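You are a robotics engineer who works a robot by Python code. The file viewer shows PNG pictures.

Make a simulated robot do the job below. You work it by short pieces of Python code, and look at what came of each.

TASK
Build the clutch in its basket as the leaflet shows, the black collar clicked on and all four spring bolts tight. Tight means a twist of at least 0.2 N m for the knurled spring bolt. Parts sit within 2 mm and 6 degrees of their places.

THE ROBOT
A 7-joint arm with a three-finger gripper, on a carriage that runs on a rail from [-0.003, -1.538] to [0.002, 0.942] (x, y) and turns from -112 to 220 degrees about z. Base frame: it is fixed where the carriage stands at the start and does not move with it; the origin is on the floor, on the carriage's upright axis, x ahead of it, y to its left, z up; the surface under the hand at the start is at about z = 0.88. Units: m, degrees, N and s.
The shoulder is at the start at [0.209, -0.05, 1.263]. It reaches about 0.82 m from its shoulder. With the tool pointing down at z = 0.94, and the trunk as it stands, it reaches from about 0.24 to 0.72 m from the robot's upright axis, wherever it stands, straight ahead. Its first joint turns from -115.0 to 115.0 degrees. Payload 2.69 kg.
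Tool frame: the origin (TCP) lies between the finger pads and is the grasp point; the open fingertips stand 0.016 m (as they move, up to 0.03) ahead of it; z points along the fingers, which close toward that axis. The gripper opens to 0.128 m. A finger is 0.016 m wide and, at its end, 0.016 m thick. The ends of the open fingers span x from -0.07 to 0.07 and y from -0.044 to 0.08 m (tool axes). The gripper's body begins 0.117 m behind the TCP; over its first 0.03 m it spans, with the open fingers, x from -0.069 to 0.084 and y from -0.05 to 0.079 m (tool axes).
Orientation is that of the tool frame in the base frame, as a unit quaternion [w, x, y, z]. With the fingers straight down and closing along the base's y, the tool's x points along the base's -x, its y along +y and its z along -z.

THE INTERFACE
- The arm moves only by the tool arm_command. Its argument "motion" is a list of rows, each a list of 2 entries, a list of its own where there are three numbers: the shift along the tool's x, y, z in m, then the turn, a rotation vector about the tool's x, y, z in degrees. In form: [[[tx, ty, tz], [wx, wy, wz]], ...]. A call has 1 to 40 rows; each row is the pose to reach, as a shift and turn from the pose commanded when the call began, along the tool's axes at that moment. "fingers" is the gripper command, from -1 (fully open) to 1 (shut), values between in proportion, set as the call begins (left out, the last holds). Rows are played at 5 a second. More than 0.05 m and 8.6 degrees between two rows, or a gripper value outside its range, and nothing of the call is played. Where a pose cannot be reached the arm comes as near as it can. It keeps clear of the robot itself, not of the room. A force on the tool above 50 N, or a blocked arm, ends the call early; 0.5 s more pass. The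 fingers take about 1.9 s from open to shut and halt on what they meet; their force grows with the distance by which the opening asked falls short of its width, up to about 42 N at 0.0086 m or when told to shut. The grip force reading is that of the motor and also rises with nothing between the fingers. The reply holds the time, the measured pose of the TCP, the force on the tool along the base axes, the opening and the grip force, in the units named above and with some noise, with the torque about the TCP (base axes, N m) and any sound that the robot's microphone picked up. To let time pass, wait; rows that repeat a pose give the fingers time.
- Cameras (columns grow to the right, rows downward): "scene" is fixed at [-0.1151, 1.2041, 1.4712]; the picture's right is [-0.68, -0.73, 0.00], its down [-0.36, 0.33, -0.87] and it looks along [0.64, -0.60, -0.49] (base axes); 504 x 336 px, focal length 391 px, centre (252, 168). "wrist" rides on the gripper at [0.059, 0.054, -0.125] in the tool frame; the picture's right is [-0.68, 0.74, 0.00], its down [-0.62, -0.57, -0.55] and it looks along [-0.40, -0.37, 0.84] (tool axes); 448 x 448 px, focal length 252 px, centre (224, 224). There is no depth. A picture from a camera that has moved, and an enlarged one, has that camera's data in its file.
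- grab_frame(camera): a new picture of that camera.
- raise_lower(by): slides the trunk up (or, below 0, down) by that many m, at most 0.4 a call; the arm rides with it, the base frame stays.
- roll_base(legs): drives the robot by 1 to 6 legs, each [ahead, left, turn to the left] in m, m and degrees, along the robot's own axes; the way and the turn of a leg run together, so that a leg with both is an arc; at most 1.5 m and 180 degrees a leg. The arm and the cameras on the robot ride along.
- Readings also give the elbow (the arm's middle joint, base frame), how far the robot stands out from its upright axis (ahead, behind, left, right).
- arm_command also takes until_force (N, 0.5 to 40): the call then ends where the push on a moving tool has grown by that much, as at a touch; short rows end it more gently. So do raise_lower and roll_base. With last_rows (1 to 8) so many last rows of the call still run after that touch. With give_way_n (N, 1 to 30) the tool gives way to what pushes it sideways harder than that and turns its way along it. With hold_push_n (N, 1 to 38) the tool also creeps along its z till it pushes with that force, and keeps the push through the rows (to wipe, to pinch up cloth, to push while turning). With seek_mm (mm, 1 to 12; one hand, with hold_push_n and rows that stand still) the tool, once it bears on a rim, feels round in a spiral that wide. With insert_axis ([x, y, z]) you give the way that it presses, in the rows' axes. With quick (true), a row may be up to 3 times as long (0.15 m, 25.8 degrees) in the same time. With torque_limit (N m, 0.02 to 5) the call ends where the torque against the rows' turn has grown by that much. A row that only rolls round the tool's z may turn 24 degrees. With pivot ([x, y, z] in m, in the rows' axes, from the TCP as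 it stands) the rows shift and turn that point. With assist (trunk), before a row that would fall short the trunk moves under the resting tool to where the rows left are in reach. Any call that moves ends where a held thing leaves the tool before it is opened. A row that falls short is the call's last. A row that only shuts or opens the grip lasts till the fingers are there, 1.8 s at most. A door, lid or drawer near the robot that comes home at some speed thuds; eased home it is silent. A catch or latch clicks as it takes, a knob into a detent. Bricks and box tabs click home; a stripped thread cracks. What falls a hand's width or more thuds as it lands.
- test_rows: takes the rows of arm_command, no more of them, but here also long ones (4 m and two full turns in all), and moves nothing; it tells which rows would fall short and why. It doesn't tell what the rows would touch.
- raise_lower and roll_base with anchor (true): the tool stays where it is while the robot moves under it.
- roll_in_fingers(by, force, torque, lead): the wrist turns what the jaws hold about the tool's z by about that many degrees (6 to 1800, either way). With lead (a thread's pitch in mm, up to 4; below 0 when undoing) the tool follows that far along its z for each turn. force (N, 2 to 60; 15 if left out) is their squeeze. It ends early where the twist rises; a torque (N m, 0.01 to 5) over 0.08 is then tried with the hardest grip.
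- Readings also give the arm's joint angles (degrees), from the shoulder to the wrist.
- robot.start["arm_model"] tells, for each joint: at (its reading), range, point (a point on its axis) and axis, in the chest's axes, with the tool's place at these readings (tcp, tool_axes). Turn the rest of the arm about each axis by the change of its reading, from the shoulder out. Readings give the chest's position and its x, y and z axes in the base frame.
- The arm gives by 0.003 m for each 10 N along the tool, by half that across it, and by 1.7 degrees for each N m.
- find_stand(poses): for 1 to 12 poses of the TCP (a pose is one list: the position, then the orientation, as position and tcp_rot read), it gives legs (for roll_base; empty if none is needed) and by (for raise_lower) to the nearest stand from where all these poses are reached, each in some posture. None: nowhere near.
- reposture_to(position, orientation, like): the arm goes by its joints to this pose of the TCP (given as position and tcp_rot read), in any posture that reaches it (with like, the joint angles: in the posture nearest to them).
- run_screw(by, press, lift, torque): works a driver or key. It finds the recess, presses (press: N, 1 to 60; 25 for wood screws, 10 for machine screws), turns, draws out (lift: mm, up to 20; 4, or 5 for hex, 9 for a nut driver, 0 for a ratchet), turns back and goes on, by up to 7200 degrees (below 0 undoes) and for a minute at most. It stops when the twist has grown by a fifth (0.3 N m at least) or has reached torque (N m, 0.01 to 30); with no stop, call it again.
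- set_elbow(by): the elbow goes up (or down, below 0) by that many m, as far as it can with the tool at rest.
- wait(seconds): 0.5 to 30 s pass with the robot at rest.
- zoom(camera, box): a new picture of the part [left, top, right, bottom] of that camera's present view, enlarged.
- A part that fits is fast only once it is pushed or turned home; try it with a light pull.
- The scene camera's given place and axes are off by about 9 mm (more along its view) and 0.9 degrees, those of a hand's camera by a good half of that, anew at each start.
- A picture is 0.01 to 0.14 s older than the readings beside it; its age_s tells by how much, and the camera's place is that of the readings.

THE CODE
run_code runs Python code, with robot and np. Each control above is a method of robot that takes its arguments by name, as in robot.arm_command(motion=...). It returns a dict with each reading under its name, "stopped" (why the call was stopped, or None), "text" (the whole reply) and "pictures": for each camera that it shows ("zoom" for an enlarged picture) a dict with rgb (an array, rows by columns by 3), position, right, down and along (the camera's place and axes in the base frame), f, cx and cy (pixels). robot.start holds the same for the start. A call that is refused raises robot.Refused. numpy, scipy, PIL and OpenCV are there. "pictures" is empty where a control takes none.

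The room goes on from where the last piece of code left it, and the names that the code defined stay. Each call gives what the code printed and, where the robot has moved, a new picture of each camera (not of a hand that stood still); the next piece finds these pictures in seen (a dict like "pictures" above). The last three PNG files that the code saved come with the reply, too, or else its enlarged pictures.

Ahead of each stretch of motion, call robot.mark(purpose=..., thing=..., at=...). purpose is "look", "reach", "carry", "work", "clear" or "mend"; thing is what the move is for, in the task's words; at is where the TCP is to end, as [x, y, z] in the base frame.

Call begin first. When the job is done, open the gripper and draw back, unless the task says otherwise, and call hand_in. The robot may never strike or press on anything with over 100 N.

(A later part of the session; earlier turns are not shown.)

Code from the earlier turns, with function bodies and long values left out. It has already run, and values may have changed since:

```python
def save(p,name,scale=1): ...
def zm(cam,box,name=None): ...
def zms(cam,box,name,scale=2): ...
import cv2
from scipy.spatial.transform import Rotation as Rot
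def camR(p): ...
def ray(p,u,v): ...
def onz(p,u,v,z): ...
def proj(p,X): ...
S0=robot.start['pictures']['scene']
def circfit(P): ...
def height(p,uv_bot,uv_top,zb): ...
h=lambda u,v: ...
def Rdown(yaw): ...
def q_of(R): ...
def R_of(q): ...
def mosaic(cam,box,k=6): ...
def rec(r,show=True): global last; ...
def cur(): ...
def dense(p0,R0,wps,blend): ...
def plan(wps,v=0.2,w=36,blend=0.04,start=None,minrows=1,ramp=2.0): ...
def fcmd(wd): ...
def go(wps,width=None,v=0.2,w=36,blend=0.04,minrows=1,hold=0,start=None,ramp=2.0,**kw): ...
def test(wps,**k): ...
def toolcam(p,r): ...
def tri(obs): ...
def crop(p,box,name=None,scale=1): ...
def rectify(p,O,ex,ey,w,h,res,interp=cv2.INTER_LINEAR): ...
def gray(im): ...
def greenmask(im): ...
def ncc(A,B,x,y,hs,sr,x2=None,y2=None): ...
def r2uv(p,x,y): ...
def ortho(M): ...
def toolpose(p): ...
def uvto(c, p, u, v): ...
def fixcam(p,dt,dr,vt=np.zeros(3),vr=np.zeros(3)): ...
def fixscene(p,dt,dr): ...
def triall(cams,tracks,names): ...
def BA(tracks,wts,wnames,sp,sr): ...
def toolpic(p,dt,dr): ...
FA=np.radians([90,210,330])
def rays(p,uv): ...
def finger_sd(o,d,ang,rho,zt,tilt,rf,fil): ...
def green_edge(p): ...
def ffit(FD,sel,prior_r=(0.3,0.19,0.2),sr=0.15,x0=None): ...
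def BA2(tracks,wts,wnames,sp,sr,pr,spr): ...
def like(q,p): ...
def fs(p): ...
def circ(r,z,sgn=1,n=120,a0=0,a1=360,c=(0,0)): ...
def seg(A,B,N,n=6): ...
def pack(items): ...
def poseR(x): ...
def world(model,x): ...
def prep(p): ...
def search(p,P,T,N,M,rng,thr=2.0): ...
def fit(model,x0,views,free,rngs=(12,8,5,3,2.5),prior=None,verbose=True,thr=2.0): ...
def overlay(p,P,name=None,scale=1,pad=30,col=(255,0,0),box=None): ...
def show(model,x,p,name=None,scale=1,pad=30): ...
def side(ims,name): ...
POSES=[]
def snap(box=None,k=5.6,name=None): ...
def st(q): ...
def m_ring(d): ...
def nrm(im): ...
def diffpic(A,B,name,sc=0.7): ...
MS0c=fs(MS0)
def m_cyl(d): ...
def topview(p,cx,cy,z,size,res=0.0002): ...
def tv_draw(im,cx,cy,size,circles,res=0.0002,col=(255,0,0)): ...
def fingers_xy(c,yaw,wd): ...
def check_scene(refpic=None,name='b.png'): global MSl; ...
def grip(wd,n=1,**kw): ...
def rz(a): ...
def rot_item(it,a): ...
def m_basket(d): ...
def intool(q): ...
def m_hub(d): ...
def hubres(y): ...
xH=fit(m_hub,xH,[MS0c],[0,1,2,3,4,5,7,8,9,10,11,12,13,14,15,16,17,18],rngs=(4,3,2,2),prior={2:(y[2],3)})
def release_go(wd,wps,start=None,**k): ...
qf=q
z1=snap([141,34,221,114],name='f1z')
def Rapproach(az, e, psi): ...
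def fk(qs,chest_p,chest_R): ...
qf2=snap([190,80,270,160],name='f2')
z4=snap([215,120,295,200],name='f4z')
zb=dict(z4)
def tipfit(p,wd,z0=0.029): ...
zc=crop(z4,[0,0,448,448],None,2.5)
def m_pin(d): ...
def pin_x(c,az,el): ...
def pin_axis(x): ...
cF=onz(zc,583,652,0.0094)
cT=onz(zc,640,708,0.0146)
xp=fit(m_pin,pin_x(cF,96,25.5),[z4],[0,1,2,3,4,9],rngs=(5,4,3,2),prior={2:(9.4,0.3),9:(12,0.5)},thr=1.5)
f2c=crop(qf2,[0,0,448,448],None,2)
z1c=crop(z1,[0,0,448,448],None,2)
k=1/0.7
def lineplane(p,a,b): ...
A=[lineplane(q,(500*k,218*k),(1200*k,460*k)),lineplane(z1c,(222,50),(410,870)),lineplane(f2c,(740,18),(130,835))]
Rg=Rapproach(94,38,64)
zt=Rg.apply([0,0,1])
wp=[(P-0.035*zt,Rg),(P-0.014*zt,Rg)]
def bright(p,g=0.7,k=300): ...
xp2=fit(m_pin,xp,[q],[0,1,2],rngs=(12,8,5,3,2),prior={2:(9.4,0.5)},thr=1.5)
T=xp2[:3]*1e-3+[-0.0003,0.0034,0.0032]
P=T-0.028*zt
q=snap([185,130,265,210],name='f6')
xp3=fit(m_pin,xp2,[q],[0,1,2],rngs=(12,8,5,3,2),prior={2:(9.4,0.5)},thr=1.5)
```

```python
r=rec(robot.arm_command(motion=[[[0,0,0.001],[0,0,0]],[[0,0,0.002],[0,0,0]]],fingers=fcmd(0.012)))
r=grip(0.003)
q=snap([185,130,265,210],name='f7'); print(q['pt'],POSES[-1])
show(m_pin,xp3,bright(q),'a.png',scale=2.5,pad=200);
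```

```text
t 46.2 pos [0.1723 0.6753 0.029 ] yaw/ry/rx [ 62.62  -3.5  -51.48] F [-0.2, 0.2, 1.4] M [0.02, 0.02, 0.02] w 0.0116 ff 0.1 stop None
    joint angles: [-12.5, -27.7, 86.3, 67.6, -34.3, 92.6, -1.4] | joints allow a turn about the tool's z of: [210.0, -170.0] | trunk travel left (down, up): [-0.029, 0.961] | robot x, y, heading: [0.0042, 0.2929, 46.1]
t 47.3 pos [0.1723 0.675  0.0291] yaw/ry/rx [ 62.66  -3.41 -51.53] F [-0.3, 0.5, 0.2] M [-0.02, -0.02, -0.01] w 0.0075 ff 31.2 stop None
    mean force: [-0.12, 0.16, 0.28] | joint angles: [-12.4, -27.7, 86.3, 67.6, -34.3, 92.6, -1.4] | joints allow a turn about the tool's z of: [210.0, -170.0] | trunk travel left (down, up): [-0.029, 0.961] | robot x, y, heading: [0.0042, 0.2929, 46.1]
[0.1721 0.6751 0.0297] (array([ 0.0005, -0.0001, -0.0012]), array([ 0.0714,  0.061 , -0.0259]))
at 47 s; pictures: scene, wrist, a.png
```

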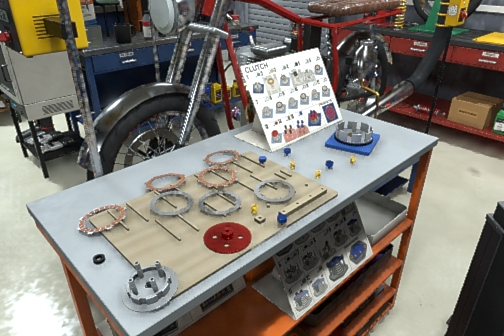

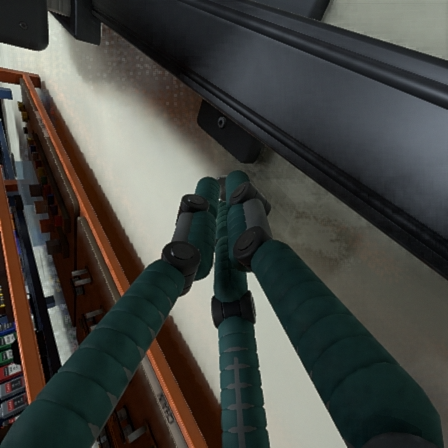

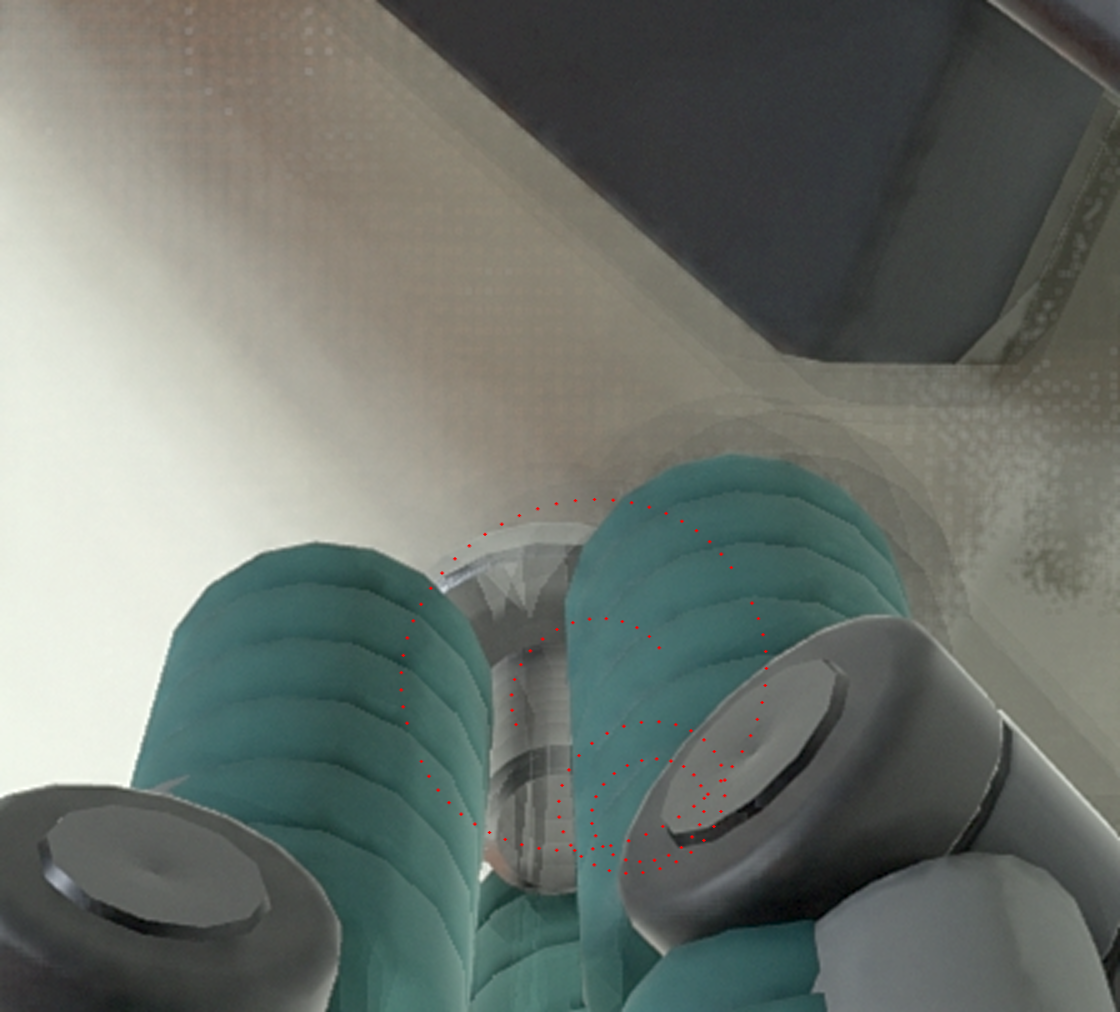

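```python
p0=q['pt']
r=go([(p0+[0,0.005,0.025],Rg),(p0+[0,0.02,0.10],Rg)],start=st(q),v=0.15,blend=0.02)
q=snap([185,140,265,220],name='f8'); qt=intool(q)
def pin_tool_x(z,rx=0,ry=0): return np.r_[0,0,z,rx,ry,0,9,3,4,12,3.5,11.5]
def m_pin_dn(d):
    P,T,N,M=m_pin(d); F=np.array([1,-1,-1]); return P*F,T*F,N*F,M
xq=fit(m_pin_dn,pin_tool_x(31),[qt],[0,1,2,3,4],rngs=(8,5,3,2),prior={0:(0,0.5),1:(0,0.5),3:(0,5),4:(0,5)},thr=1.5)
show(m_pin_dn,xq,bright(qt),'a.png',scale=3,pad=120);
```

```text
t 48.8 pos [0.1719 0.6959 0.1291] yaw/ry/rx [ 62.32  -3.05 -51.94] F [0.2, -1.0, 0.5] M [-0.01, 0.01, -0.02] w 0.0075 ff 35.1 stop None
    joint angles: [-13.1, -26.9, 71.3, 74.0, -39.3, 104.6, -7.6] | joints allow a turn about the tool's z of: [180.0, -160.0] | trunk travel left (down, up): [-0.029, 0.961] | robot x, y, heading: [0.0041, 0.2929, 46.1]
fit [ 0.19 -0.12 30.45 -0.75  2.16  0.    9.    3.    4.   12.    3.5  11.5 ] 
 +- [0.22 0.24 0.67 0.9  0.81 0.   0.   0.   0.   0.   0.   0.  ] n [23] inl 19 med 0.64
at 49 s; pictures: scene, wrist, a.png
```

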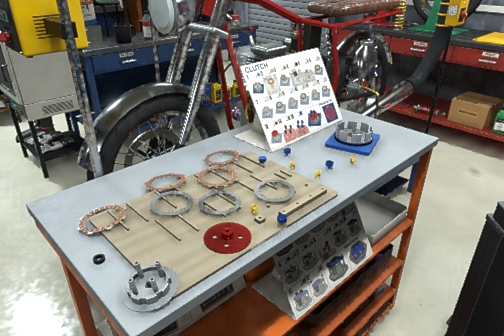

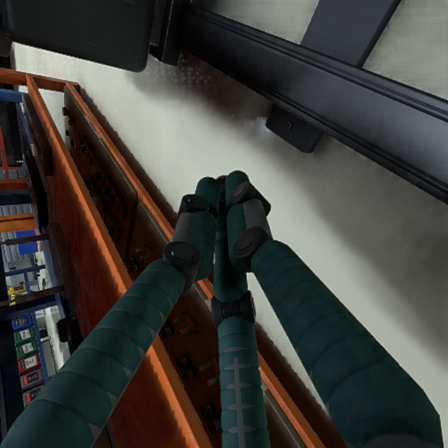

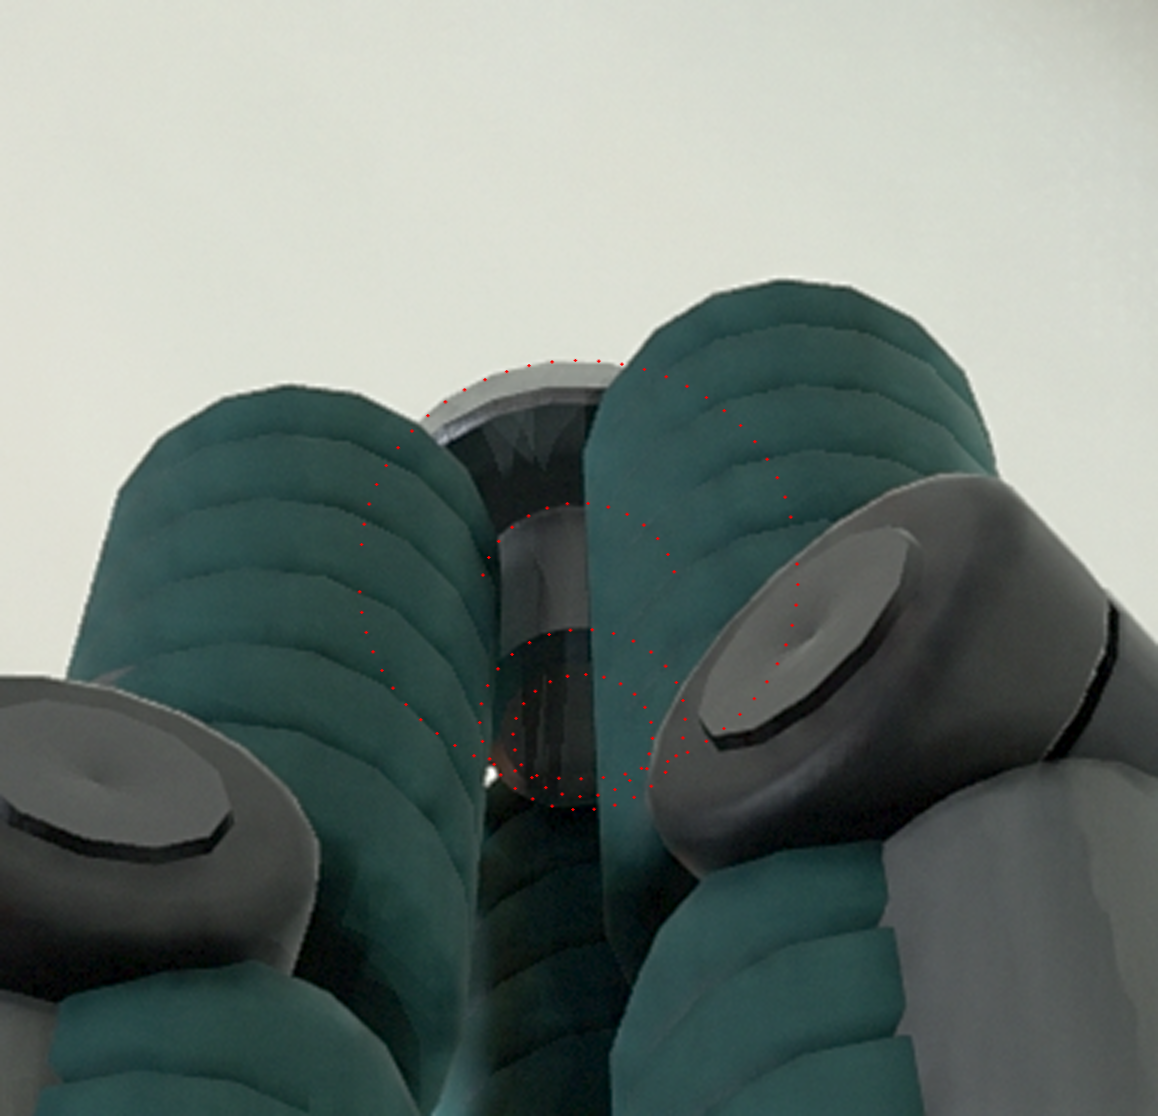

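```python
robot.mark(purpose='mend',thing='fallen silver pin, to its holder on the tray',at=[0.430,0.6515,0.935])
r=rec(robot.raise_lower(by=0.4)); r=rec(robot.raise_lower(by=0.4))
wp=[([0.277,0.626,1.03],Rdown(-15))]
print(test(wp))
r=go(wp)
```

```text
t 53.7 pos [0.1724 0.695  0.5276] yaw/ry/rx [ 62.32  -3.05 -51.94] F [-0.1, -0.1, 0.9] M [0.05, 0.01, 0.04] w 0.0075 ff 35.2 stop None
    joint angles: [-12.2, -28.1, 70.9, 73.9, -39.4, 105.3, -7.8] | trunk travel left (down, up): [-0.429, 0.561] | robot x, y, heading: [0.0041, 0.2929, 46.1]
t 58.8 pos [0.1725 0.6963 0.9284] yaw/ry/rx [ 62.39  -3.05 -52.12] F [0.5, 0.4, -0.3] M [-0.02, -0.02, 0.03] w 0.0075 ff 34.5 stop None
    joint angles: [-12.6, -27.5, 71.1, 73.8, -39.5, 105.3, -7.8] | trunk travel left (down, up): [-0.829, 0.161] | robot x, y, heading: [0.0041, 0.2929, 46.1]
every row is in reach
t 62.3 pos [0.2745 0.6239 1.0307] yaw/ry/rx [-14.82  -0.21  -0.14] F [-0.2, -0.5, -0.4] M [-0.02, 0.05, 0.02] w 0.0075 ff 35.1 stop None
    joint angles: [23.4, -46.7, 10.5, 136.4, -10.1, 38.6, 74.2] | joints allow a turn about the tool's z of: [120.0, -250.0] | trunk travel left (down, up): [-0.829, 0.161] | robot x, y, heading: [0.0042, 0.2929, 46.1]
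at 62 s; pictures: scene, wrist
```

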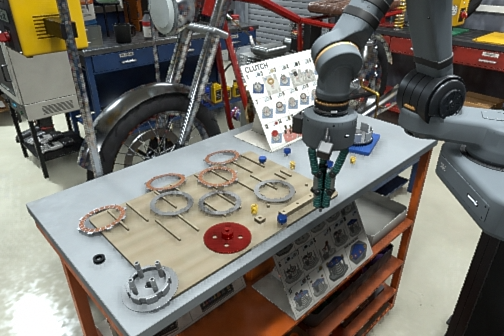

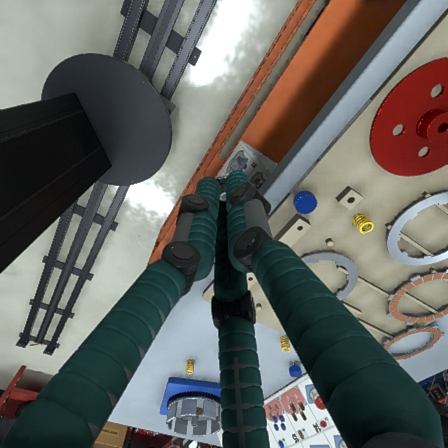

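```python
r=rec(robot.roll_base(legs=[[0,0,-46.0],[0,0.36,0]]))
q=snap([105,0,345,240],name='h1'); save(q,'a.png'); print(q['pt'])
```

```text
t 67.2 pos [0.4279 0.6909 1.0304] yaw/ry/rx [-60.57   0.08   0.31] F [0.0, -0.5, -0.3] M [-0.03, -0.04, -0.01] w 0.0075 ff 35.0 stop None
    joint angles: [23.8, -46.7, 10.4, 136.4, -9.4, 38.5, 73.1] | trunk travel left (down, up): [-0.827, 0.163] | robot x, y, heading: [0.004, 0.663, -0.2]
[0.4279 0.6915 1.0308]
at 67 s; pictures: scene, wrist, a.png
```

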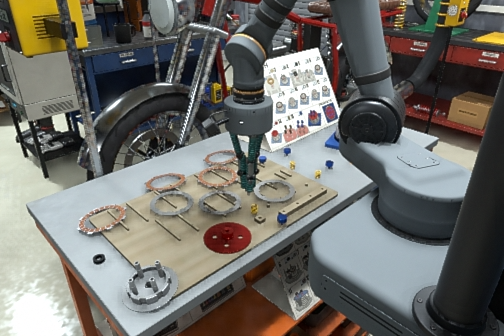

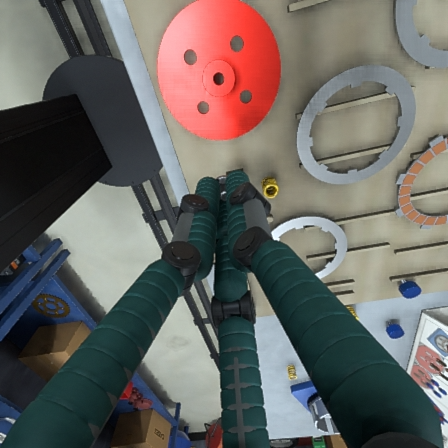

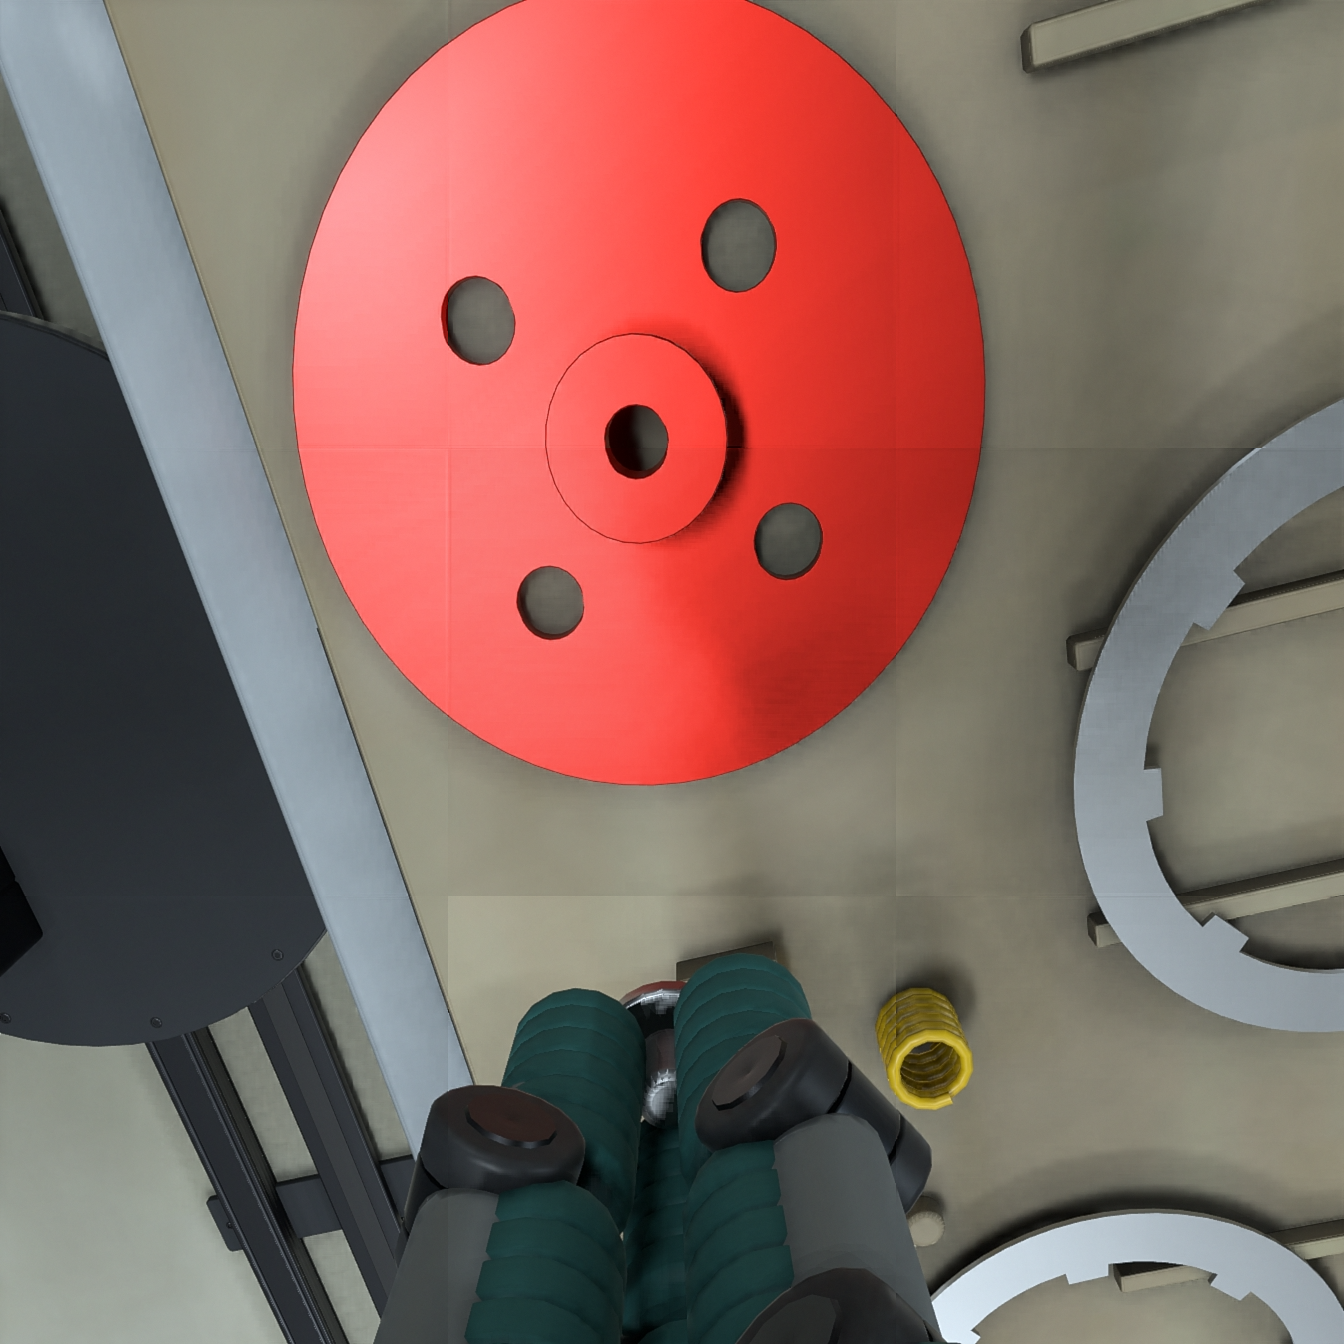

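```python
H=np.array([0.4302,0.6515])
r=go([([*H,0.995],Rdown(-61)),([*H,0.972],Rdown(-61))],start=st(q),v=0.12,blend=0.012,hold=1)
q=snap([145,100,305,260],name='h2'); print(q['pt'],POSES[-1])
def m_block(d):
    a,h_,rh=np.array(d[:3])*1e-3; it=[circ(rh,0,-1,30)+(0,)]
    for k_ in range(4): it+=[rot_item(seg([a,-a,0],[a,a,0],[1,0,0],10)+(0,),90*k_),rot_item(seg([a,-a,-h_],[a,a,-h_],[1,0,0],10)+(1,),90*k_)]
    return pack(it)
xk=fit(m_block,[430.2,651.5,901.2,0,0,0,9.9,11.5,4.2],[qf,MS0c],[0,1,2,5,6,7,8],rngs=(4,3,2))
xk2=fit(m_block,xk,[q],[0,1],rngs=(15,10,6,3,2)); print(xk2[:3]-q['pt']*1e3)
show(m_block,xk2,q,'a.png',scale=3,pad=100);
```

```text
t 68.6 pos [0.4311 0.6502 0.9723] yaw/ry/rx [-61.08  -0.14  -0.22] F [-0.6, -0.7, -1.1] M [0.03, 0.01, 0.04] w 0.0075 ff 35.3 stop None
    joint angles: [36.1, -55.3, 23.6, 137.3, -6.0, 22.0, 75.2] | joints allow a turn about the tool's z of: [100.0, -240.0] | trunk travel left (down, up): [-0.827, 0.163] | robot x, y, heading: [0.004, 0.6632, -0.2]
[0.431  0.6508 0.972 ] (array([ 0.0003, -0.0012,  0.0005]), array([-0.0437,  0.0086,  0.0138]))
fit [430.27 651.37 901.06   0.     0.     0.26   9.85  10.62   4.19] 
 +- [0.05 0.04 0.1  0.   0.   0.44 0.04 0.16 0.04] n [90, 90] inl 179 med 0.19
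fit [431.03 651.31 901.06   0.     0.     0.26   9.85  10.62   4.19] 
 +- [0.03 0.03 0.   0.   0.   0.   0.   0.   0.  ] n [78] inl 77 med 0.31
[  0.0635   0.5054 -70.9802]
at 69 s; pictures: scene, wrist, a.png
```

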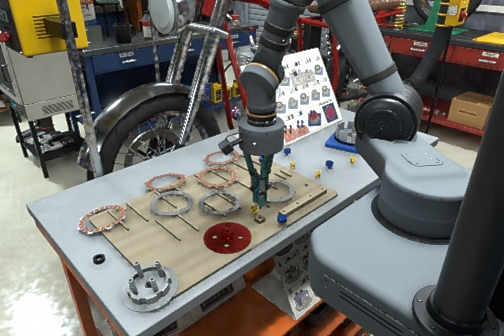

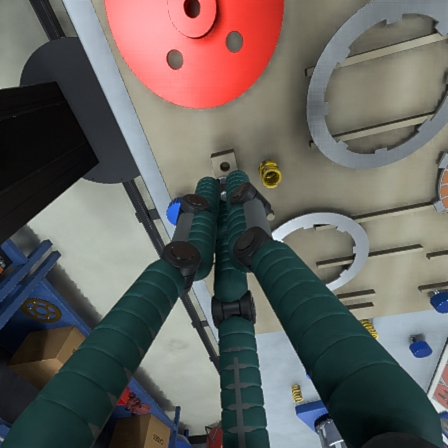

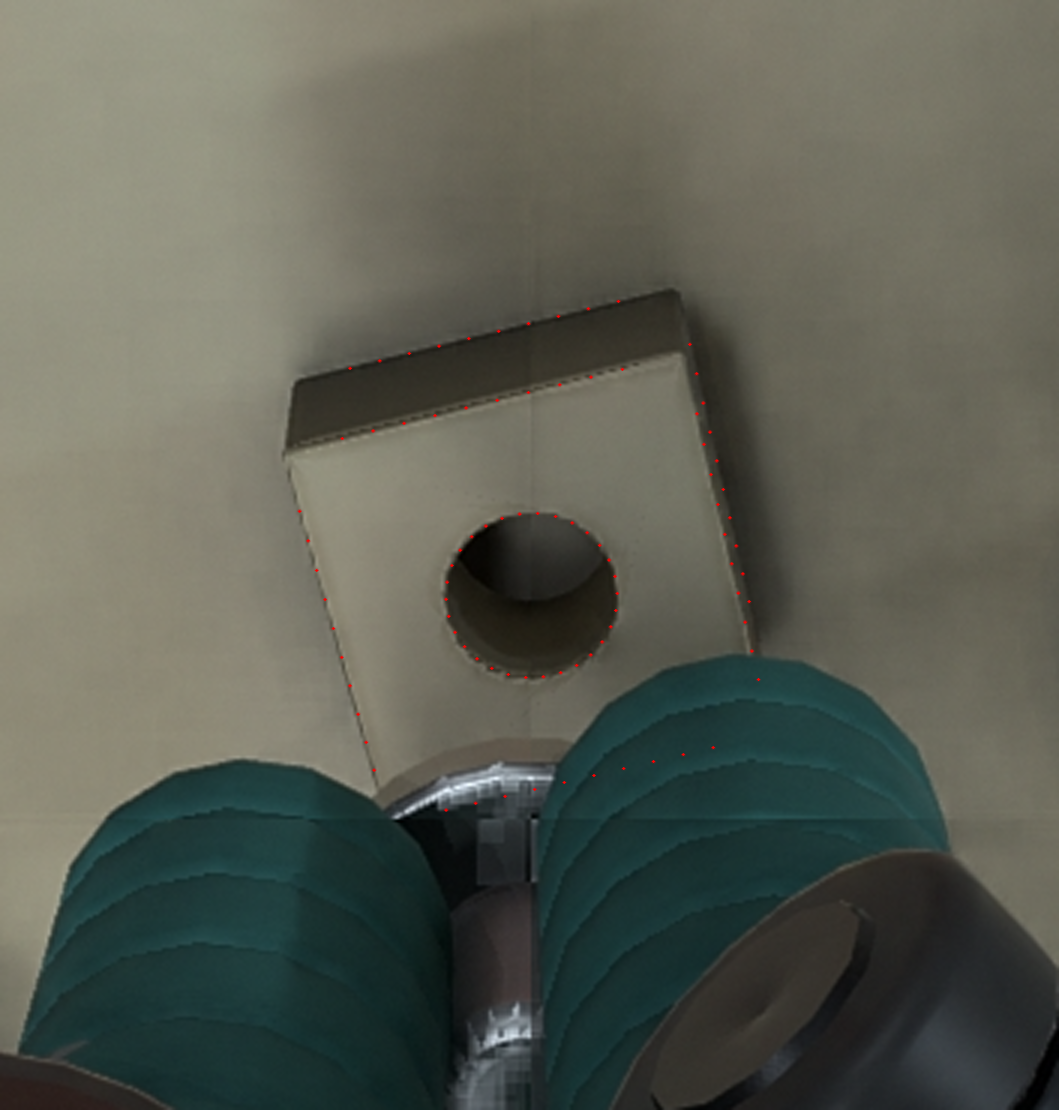

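```python
H=xk2[:2]*1e-3
r=go([([*H,0.9485],Rdown(-61))],start=st(q),v=0.04,hold=1)
q=snap([185,135,265,215],name='h3'); print(q['pt'],POSES[-1])
xk3=fit(m_block,xk2,[q],[0,1],rngs=(15,10,6,3,2)); print(xk3[:3]-q['pt']*1e3)
u,v=proj(fs(S0),[*H,0.905])[0]; sg=fs(zm('scene',[round(u)-21,round(v)-14,round(u)+21,round(v)+14]))
side([show(m_block,xk3,q,scale=2,pad=100),cv2.resize(sg['rgb'],None,fx=2,fy=2,interpolation=cv2.INTER_CUBIC)],'a.png')
```

```text
t 69.9 pos [0.43   0.6522 0.9482] yaw/ry/rx [-61.08  -0.1   -0.06] F [0.1, 0.2, -0.8] M [0.0, -0.02, 0.02] w 0.0075 ff 35.1 stop None
    joint angles: [36.2, -55.8, 28.7, 137.8, -4.4, 15.6, 77.3] | joints allow a turn about the tool's z of: [110.0, -250.0] | trunk travel left (down, up): [-0.827, 0.163] | robot x, y, heading: [0.004, 0.6632, -0.2]
[0.4304 0.6523 0.9482] (array([-0.0009, -0.0003, -0.0001]), array([ 0.0332,  0.0852, -0.0347]))
fit [430.94 651.53 901.06   0.     0.     0.26   9.85  10.62   4.19] 
 +- [0.05 0.03 0.   0.   0.   0.   0.   0.   0.  ] n [36] inl 30 med 0.28
[  0.5042  -0.8097 -47.1698]
at 70 s; pictures: scene, wrist, a.png
```

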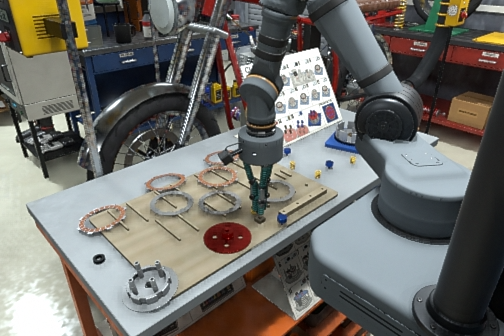

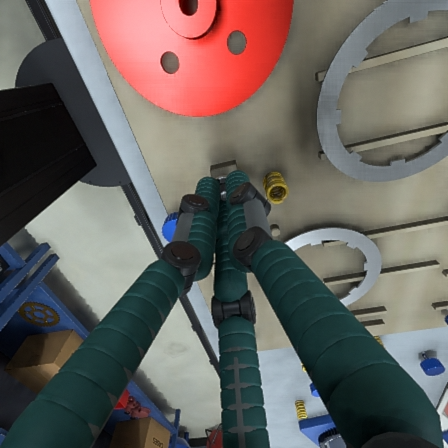

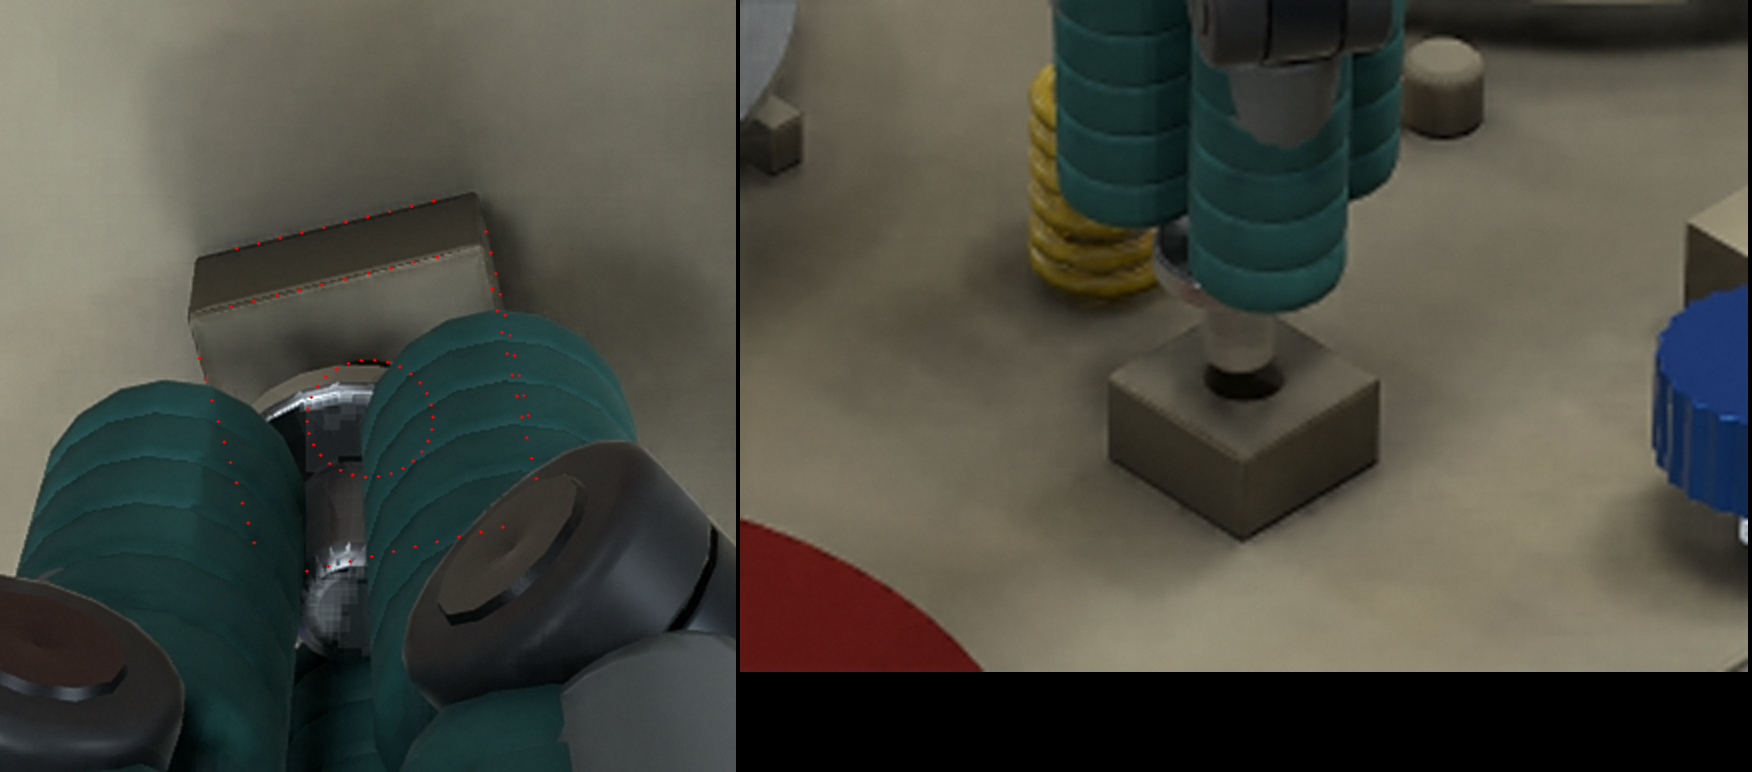

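```python
H=q['pt'][:2]+[0.0003,-0.0009]
r=go([([*H,0.9465],Rdown(-61)),([*H,0.932],Rdown(-61))],start=st(q),v=0.009,blend=0.001,ramp=1,until_force=3)
q=snap(); print(q['pt'])
sg=fs(zm('scene',[round(u)-21,round(v)-14,round(u)+21,round(v)+14])); save(sg,'a.png',2)
```

```text
t 71.3 pos [0.4298 0.6502 0.9453] yaw/ry/rx [-61.18   0.3    0.17] F [0.3, -0.7, 1.1] M [0.01, 0.03, -0.04] w 0.0075 ff 35.1 stop stopped in row 4: the force on the tool changed by as much as was asked; the commanded pose now lies on the row's line, as far along as the tool got
    joint angles: [36.6, -55.8, 29.4, 137.5, -2.4, 15.2, 75.0] | joints allow a turn about the tool's z of: [110.0, -250.0] | trunk travel left (down, up): [-0.828, 0.162] | robot x, y, heading: [0.004, 0.6632, -0.2] | stopped in row 4: the force on the tool changed by as much as was asked; the commanded pose now lies on the row's line, as far along as the tool got
[0.4301 0.6511 0.9453]
at 71 s; pictures: scene, wrist, a.png
```

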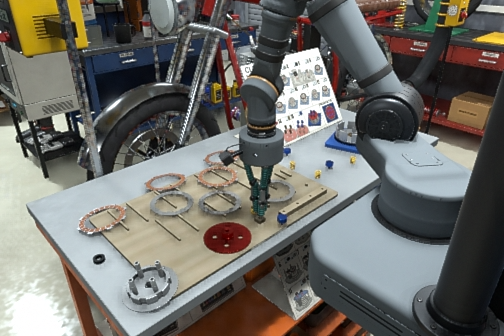

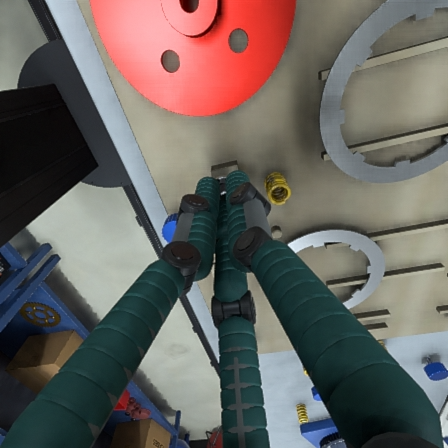

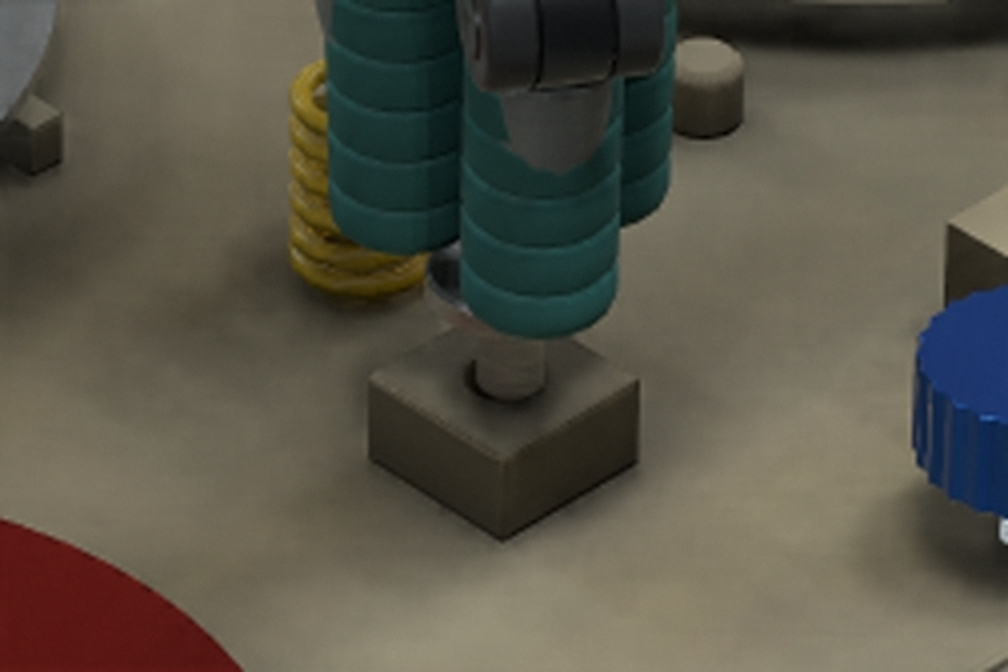

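```python
q=snap([185,135,265,215],name='h4'); xk3=fit(m_block,xk2,[q],[0,1],rngs=(15,10,6,3,2)); print(xk3[:3]-q['pt']*1e3)
def rel(d,R=None):
    R=R or cur()[1]; return R.inv().apply(np.array(d,float)).tolist()
rows=[[rel([0.0006,0.0005,0.0002]),[0,0,0]]]+[[rel([0.0006,0.0005,-z_]),[0,0,0]] for z_ in np.arange(0.001,0.0135,0.0015)]
r=rec(robot.arm_command(motion=rows,until_force=4))
sg=fs(zm('scene',[round(u)-21,round(v)-14,round(u)+21,round(v)+14])); save(sg,'a.png',2)
```

```text
fit [431.17 651.04 901.06   0.     0.     0.26   9.85  10.62   4.19] 
 +- [0.06 0.04 0.   0.   0.   0.   0.   0.   0.  ] n [30] inl 26 med 0.36
[  1.0522  -0.0333 -44.2163]
t 72.6 pos [0.43   0.6502 0.9452] yaw/ry/rx [-61.18   0.14   0.22] F [0.3, 0.9, 0.1] M [0.01, -0.03, -0.01] w 0.0075 ff 34.6 stop stopped in row 4: the force on the tool changed by as much as was asked; the commanded pose now lies on the row's line, as far along as the tool got
    joint angles: [36.6, -55.7, 29.4, 137.6, -2.5, 15.2, 75.1] | joints allow a turn about the tool's z of: [110.0, -250.0] | trunk travel left (down, up): [-0.828, 0.162] | robot x, y, heading: [0.004, 0.6632, -0.2] | stopped in row 4: the force on the tool changed by as much as was asked; the commanded pose now lies on the row's line, as far along as the tool got
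at 73 s; pictures: scene, wrist, a.png
```

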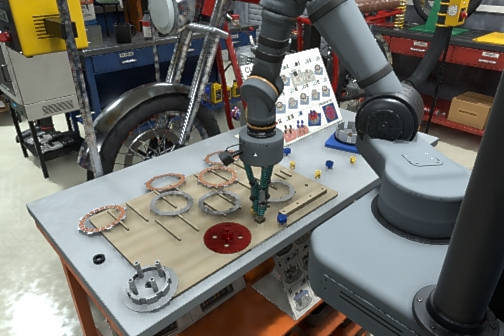

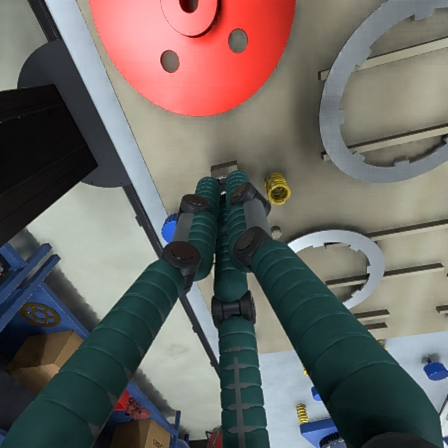

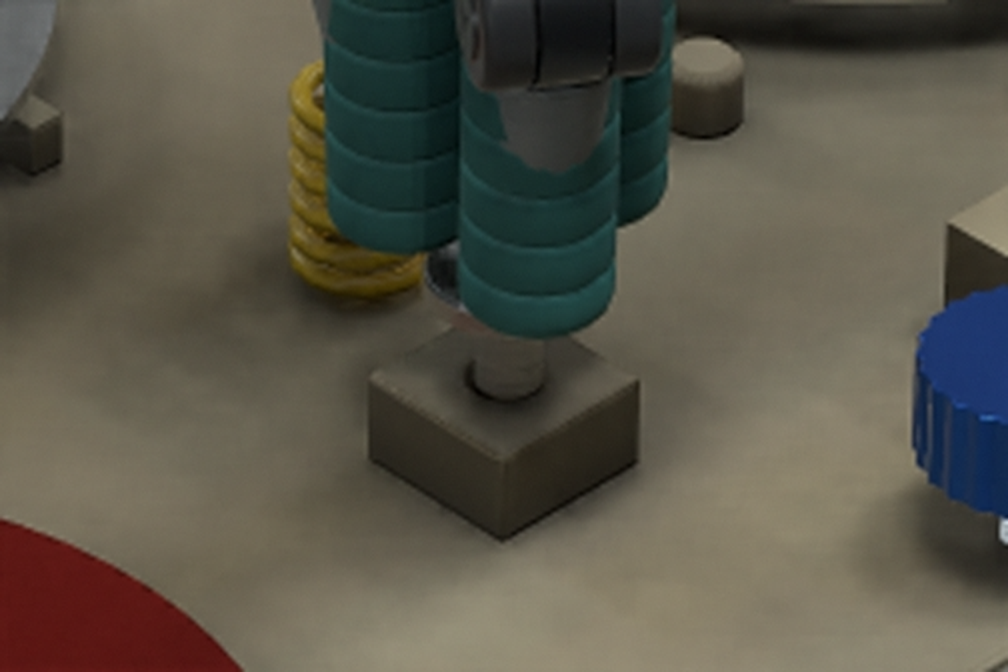

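```python
ZERO=[[0,0,0],[0,0,0]]
r=rec(robot.arm_command(motion=[ZERO]*5,hold_push_n=5,seek_mm=2.5))
sg=fs(zm('scene',[round(u)-21,round(v)-14,round(u)+21,round(v)+14])); save(sg,'a.png',2)
```

```text
t 76.7 pos [0.4305 0.6505 0.9343] yaw/ry/rx [-60.57   0.06  -0.1 ] F [0.7, -0.1, 0.3] M [-0.01, 0.01, 0.0] w 0.0075 ff 35.3 stop stopped in row 5: it sank and bears again, or is held from two sides; the commanded pose is now the measured one
    mean force: [0.88, -0.83, 2.52] | joint angles: [36.4, -55.7, 31.8, 137.6, -3.2, 12.3, 76.9] | joints allow a turn about the tool's z of: [110.0, -250.0] | the tool went since the first touch: [0.0002, 0.0001, -0.0101] | trunk travel left (down, up): [-0.828, 0.162] | robot x, y, heading: [0.004, 0.6632, -0.2] | stopped in row 5: it sank and bears again, or is held from two sides; the commanded pose is now the measured one
at 77 s; pictures: scene, wrist, a.png
```

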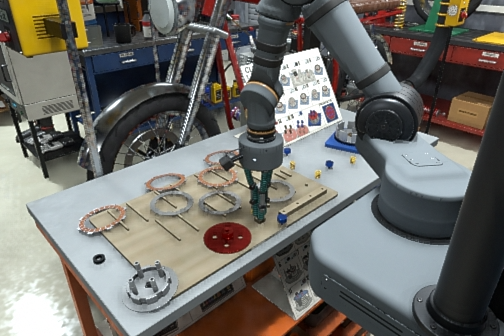

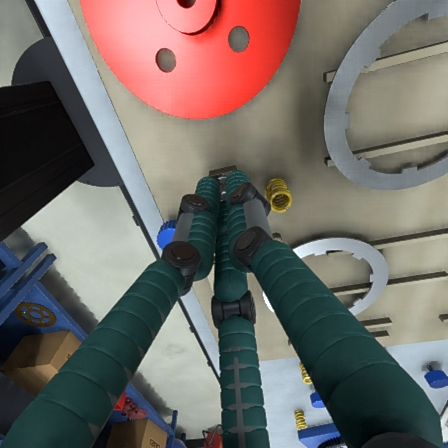

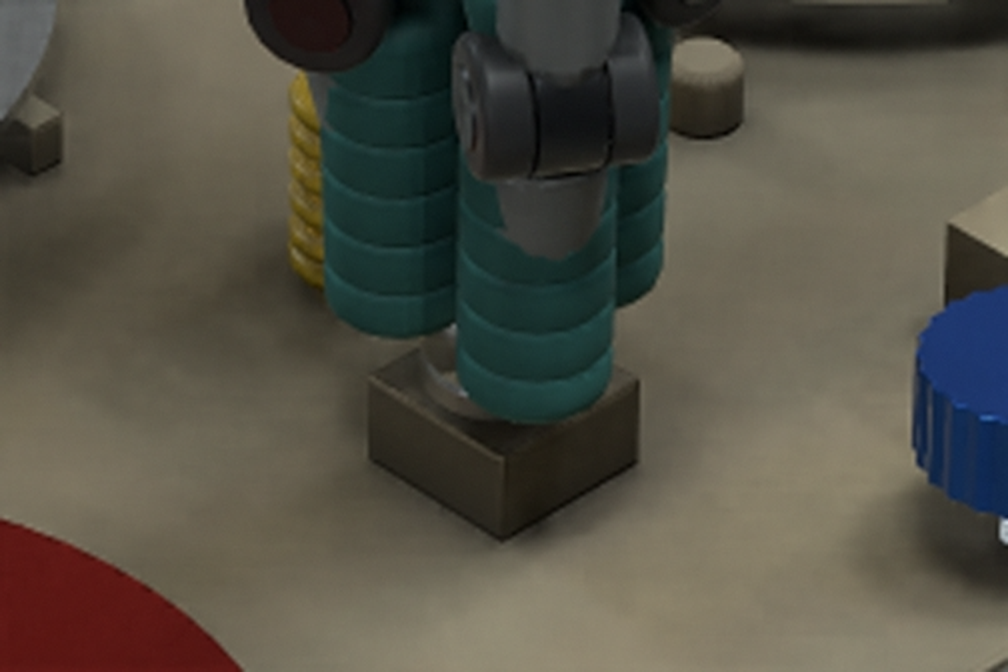

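```python
def hubpt(x,loc): return x[:3]*1e-3+poseR(x)@(np.array(loc,float)*1e-3)
def tiltR(x): return Rot.from_rotvec(np.radians([x[3],x[4],0]))
pl=np.array([29.6*np.cos(np.radians(-45)),29.6*np.sin(np.radians(-45))])
Rh=tiltR(xH)*Rdown(xH[5]-45+30); Ph=hubpt(xH,[*pl,92]); print(Ph)
p0=cur()[0]
wp=[([p0[0],p0[1],1.01],Rdown(-60.6)),(hubpt(xH,[*pl,135]),Rh),(Ph,Rh)]
print(test(wp+[(hubpt(xH,[*pl,50]),Rh)],blend=0.035))
robot.mark(purpose='reach',thing='hub',at=hubpt(xH,[*pl,51]).tolist())
r=release_go(0.022,wp,blend=0.035)
q=snap([105,20,345,260],name='hub1'); print(q['pt'],POSES[-1])
xH2=fit(m_hub,xH,[q],[0,1,2,3,4,5],rngs=(15,10,6,4,3,2))
show(m_hub,xH2,q,'a.png',scale=1.3);
```

```text
[0.4255 0.9465 0.9848]
every row is in reach
t 80.1 pos [0.4246 0.9474 0.9844] yaw/ry/rx [-60.84   0.04  -8.22] F [-0.2, 0.6, -0.6] M [0.02, -0.04, 0.02] w 0.0216 ff 0.0 stop None
    joint angles: [-6.5, -49.6, 36.6, 104.4, -20.5, 53.6, 107.4] | joints allow a turn about the tool's z of: [60.0, -280.0] | trunk travel left (down, up): [-0.828, 0.162] | robot x, y, heading: [0.004, 0.6632, -0.2]
[0.4251 0.9472 0.9849] (array([-0.0009,  0.0005, -0.0011]), array([-0.0205,  0.0259, -0.0646]))
fit [424.14 963.37 889.97  -8.16   0.06 -45.86  56.     2.68  42.56  40.01  36.04  17.63   6.35  29.56   4.93   3.06  47.58   7.16   7.79] 
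 +- [0.02 0.02 0.05 0.03 0.03 0.04 0.   0.   0.   0.   0.   0.   0.   0.   0.   0.   0.   0.   0.  ] n [457] inl 335 med 0.59
at 80 s; pictures: scene, wrist, a.png
```

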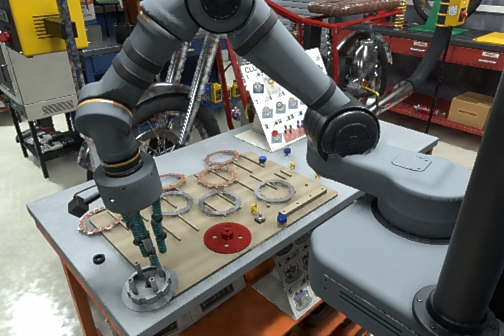

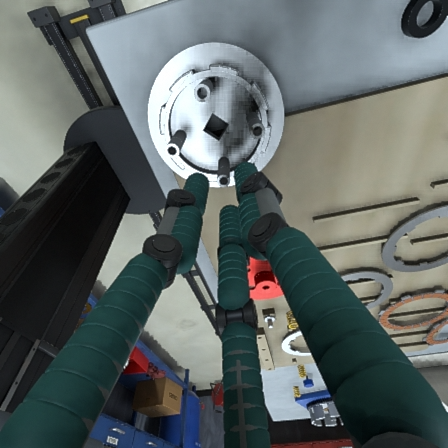

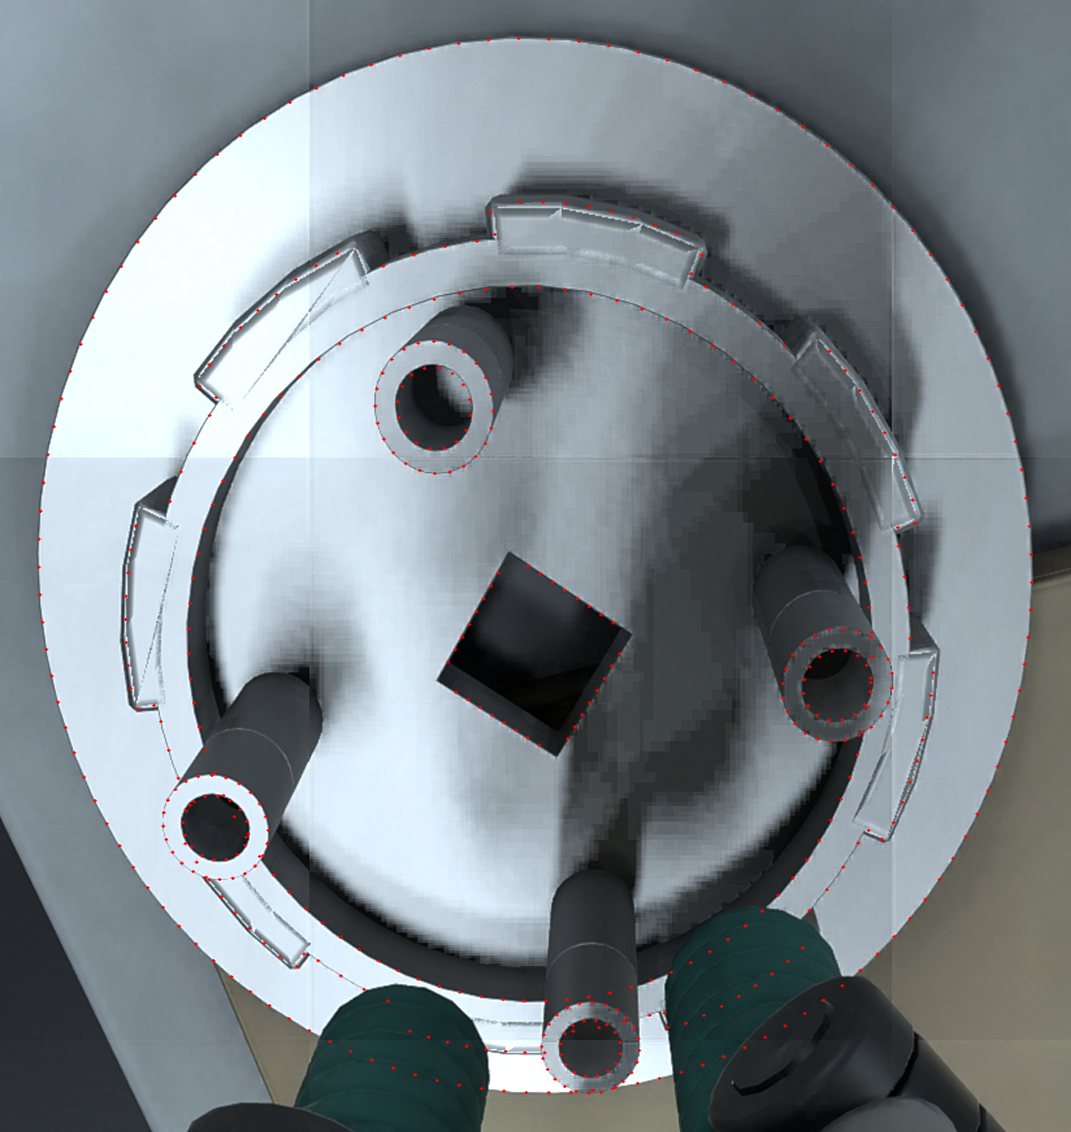

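```python
xH2=fit(m_hub,xH2,[q],[0,1,2,3,4,5,8,9,10,11,12,13,14,15,16,17,18],rngs=(3,2,2),prior={11:(17.8,0.3),16:(47.8,0.5),17:(7.1,0.3)})
pl=xH2[13]*np.array([np.cos(np.radians(-45)),np.sin(np.radians(-45))])
Rh=tiltR(xH2)*Rdown(xH2[5]-45+30)
r=go([(hubpt(xH2,[*pl,78]),Rh),(hubpt(xH2,[*pl,51]),Rh)],start=st(q),v=0.06,blend=0.006,hold=1)
q=snap([105,40,345,280],name='hub2'); print(q['pt'],POSES[-1])
xH3=fit(m_hub,xH2,[q],[0,1,2,3,4,5],rngs=(15,10,6,4,3,2))
print('post top in tool',q['Rt'].T@(hubpt(xH3,[*pl,xH3[16]])-q['pt']))
show(m_hub,xH3,q,'a.png');
```

```text
fit [424.12 963.36 889.85  -8.18   0.06 -45.81  56.     2.68  42.48  39.98  36.17  17.72   6.18  29.58   4.98   3.21  47.72   7.18   7.91] 
 +- [0.01 0.02 0.07 0.07 0.04 0.03 0.   0.   0.04 0.04 0.03 0.16 0.05 0.05 0.02 0.02 0.28 0.17 0.03] n [461] inl 423 med 0.22
t 81.4 pos [0.4269 0.9408 0.9473] yaw/ry/rx [-60.94  -0.01  -8.12] F [0.5, -0.4, 0.0] M [-0.02, -0.01, -0.06] w 0.0216 ff 0.1 stop None
    joint angles: [-5.2, -50.7, 41.9, 105.8, -19.0, 45.6, 110.7] | joints allow a turn about the tool's z of: [60.0, -280.0] | trunk travel left (down, up): [-0.828, 0.162] | robot x, y, heading: [0.004, 0.6632, -0.2]
[0.4267 0.9411 0.9464] (array([ 0.0004, -0.0006,  0.0017]), array([-0.0477, -0.0611, -0.0059]))
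fit [424.95 963.02 890.37  -8.15   0.07 -45.86  56.     2.68  42.48  39.98  36.17  17.72   6.18  29.58   4.98   3.21  47.72   7.18   7.91] 
 +- [0.01 0.01 0.03 0.02 0.02 0.02 0.   0.   0.   0.   0.   0.   0.   0.   0.   0.   0.   0.   0.  ] n [411] inl 374 med 0.3
post top in tool [ 0.0011 -0.0018  0.0047]
at 81 s; pictures: scene, wrist, a.png
```

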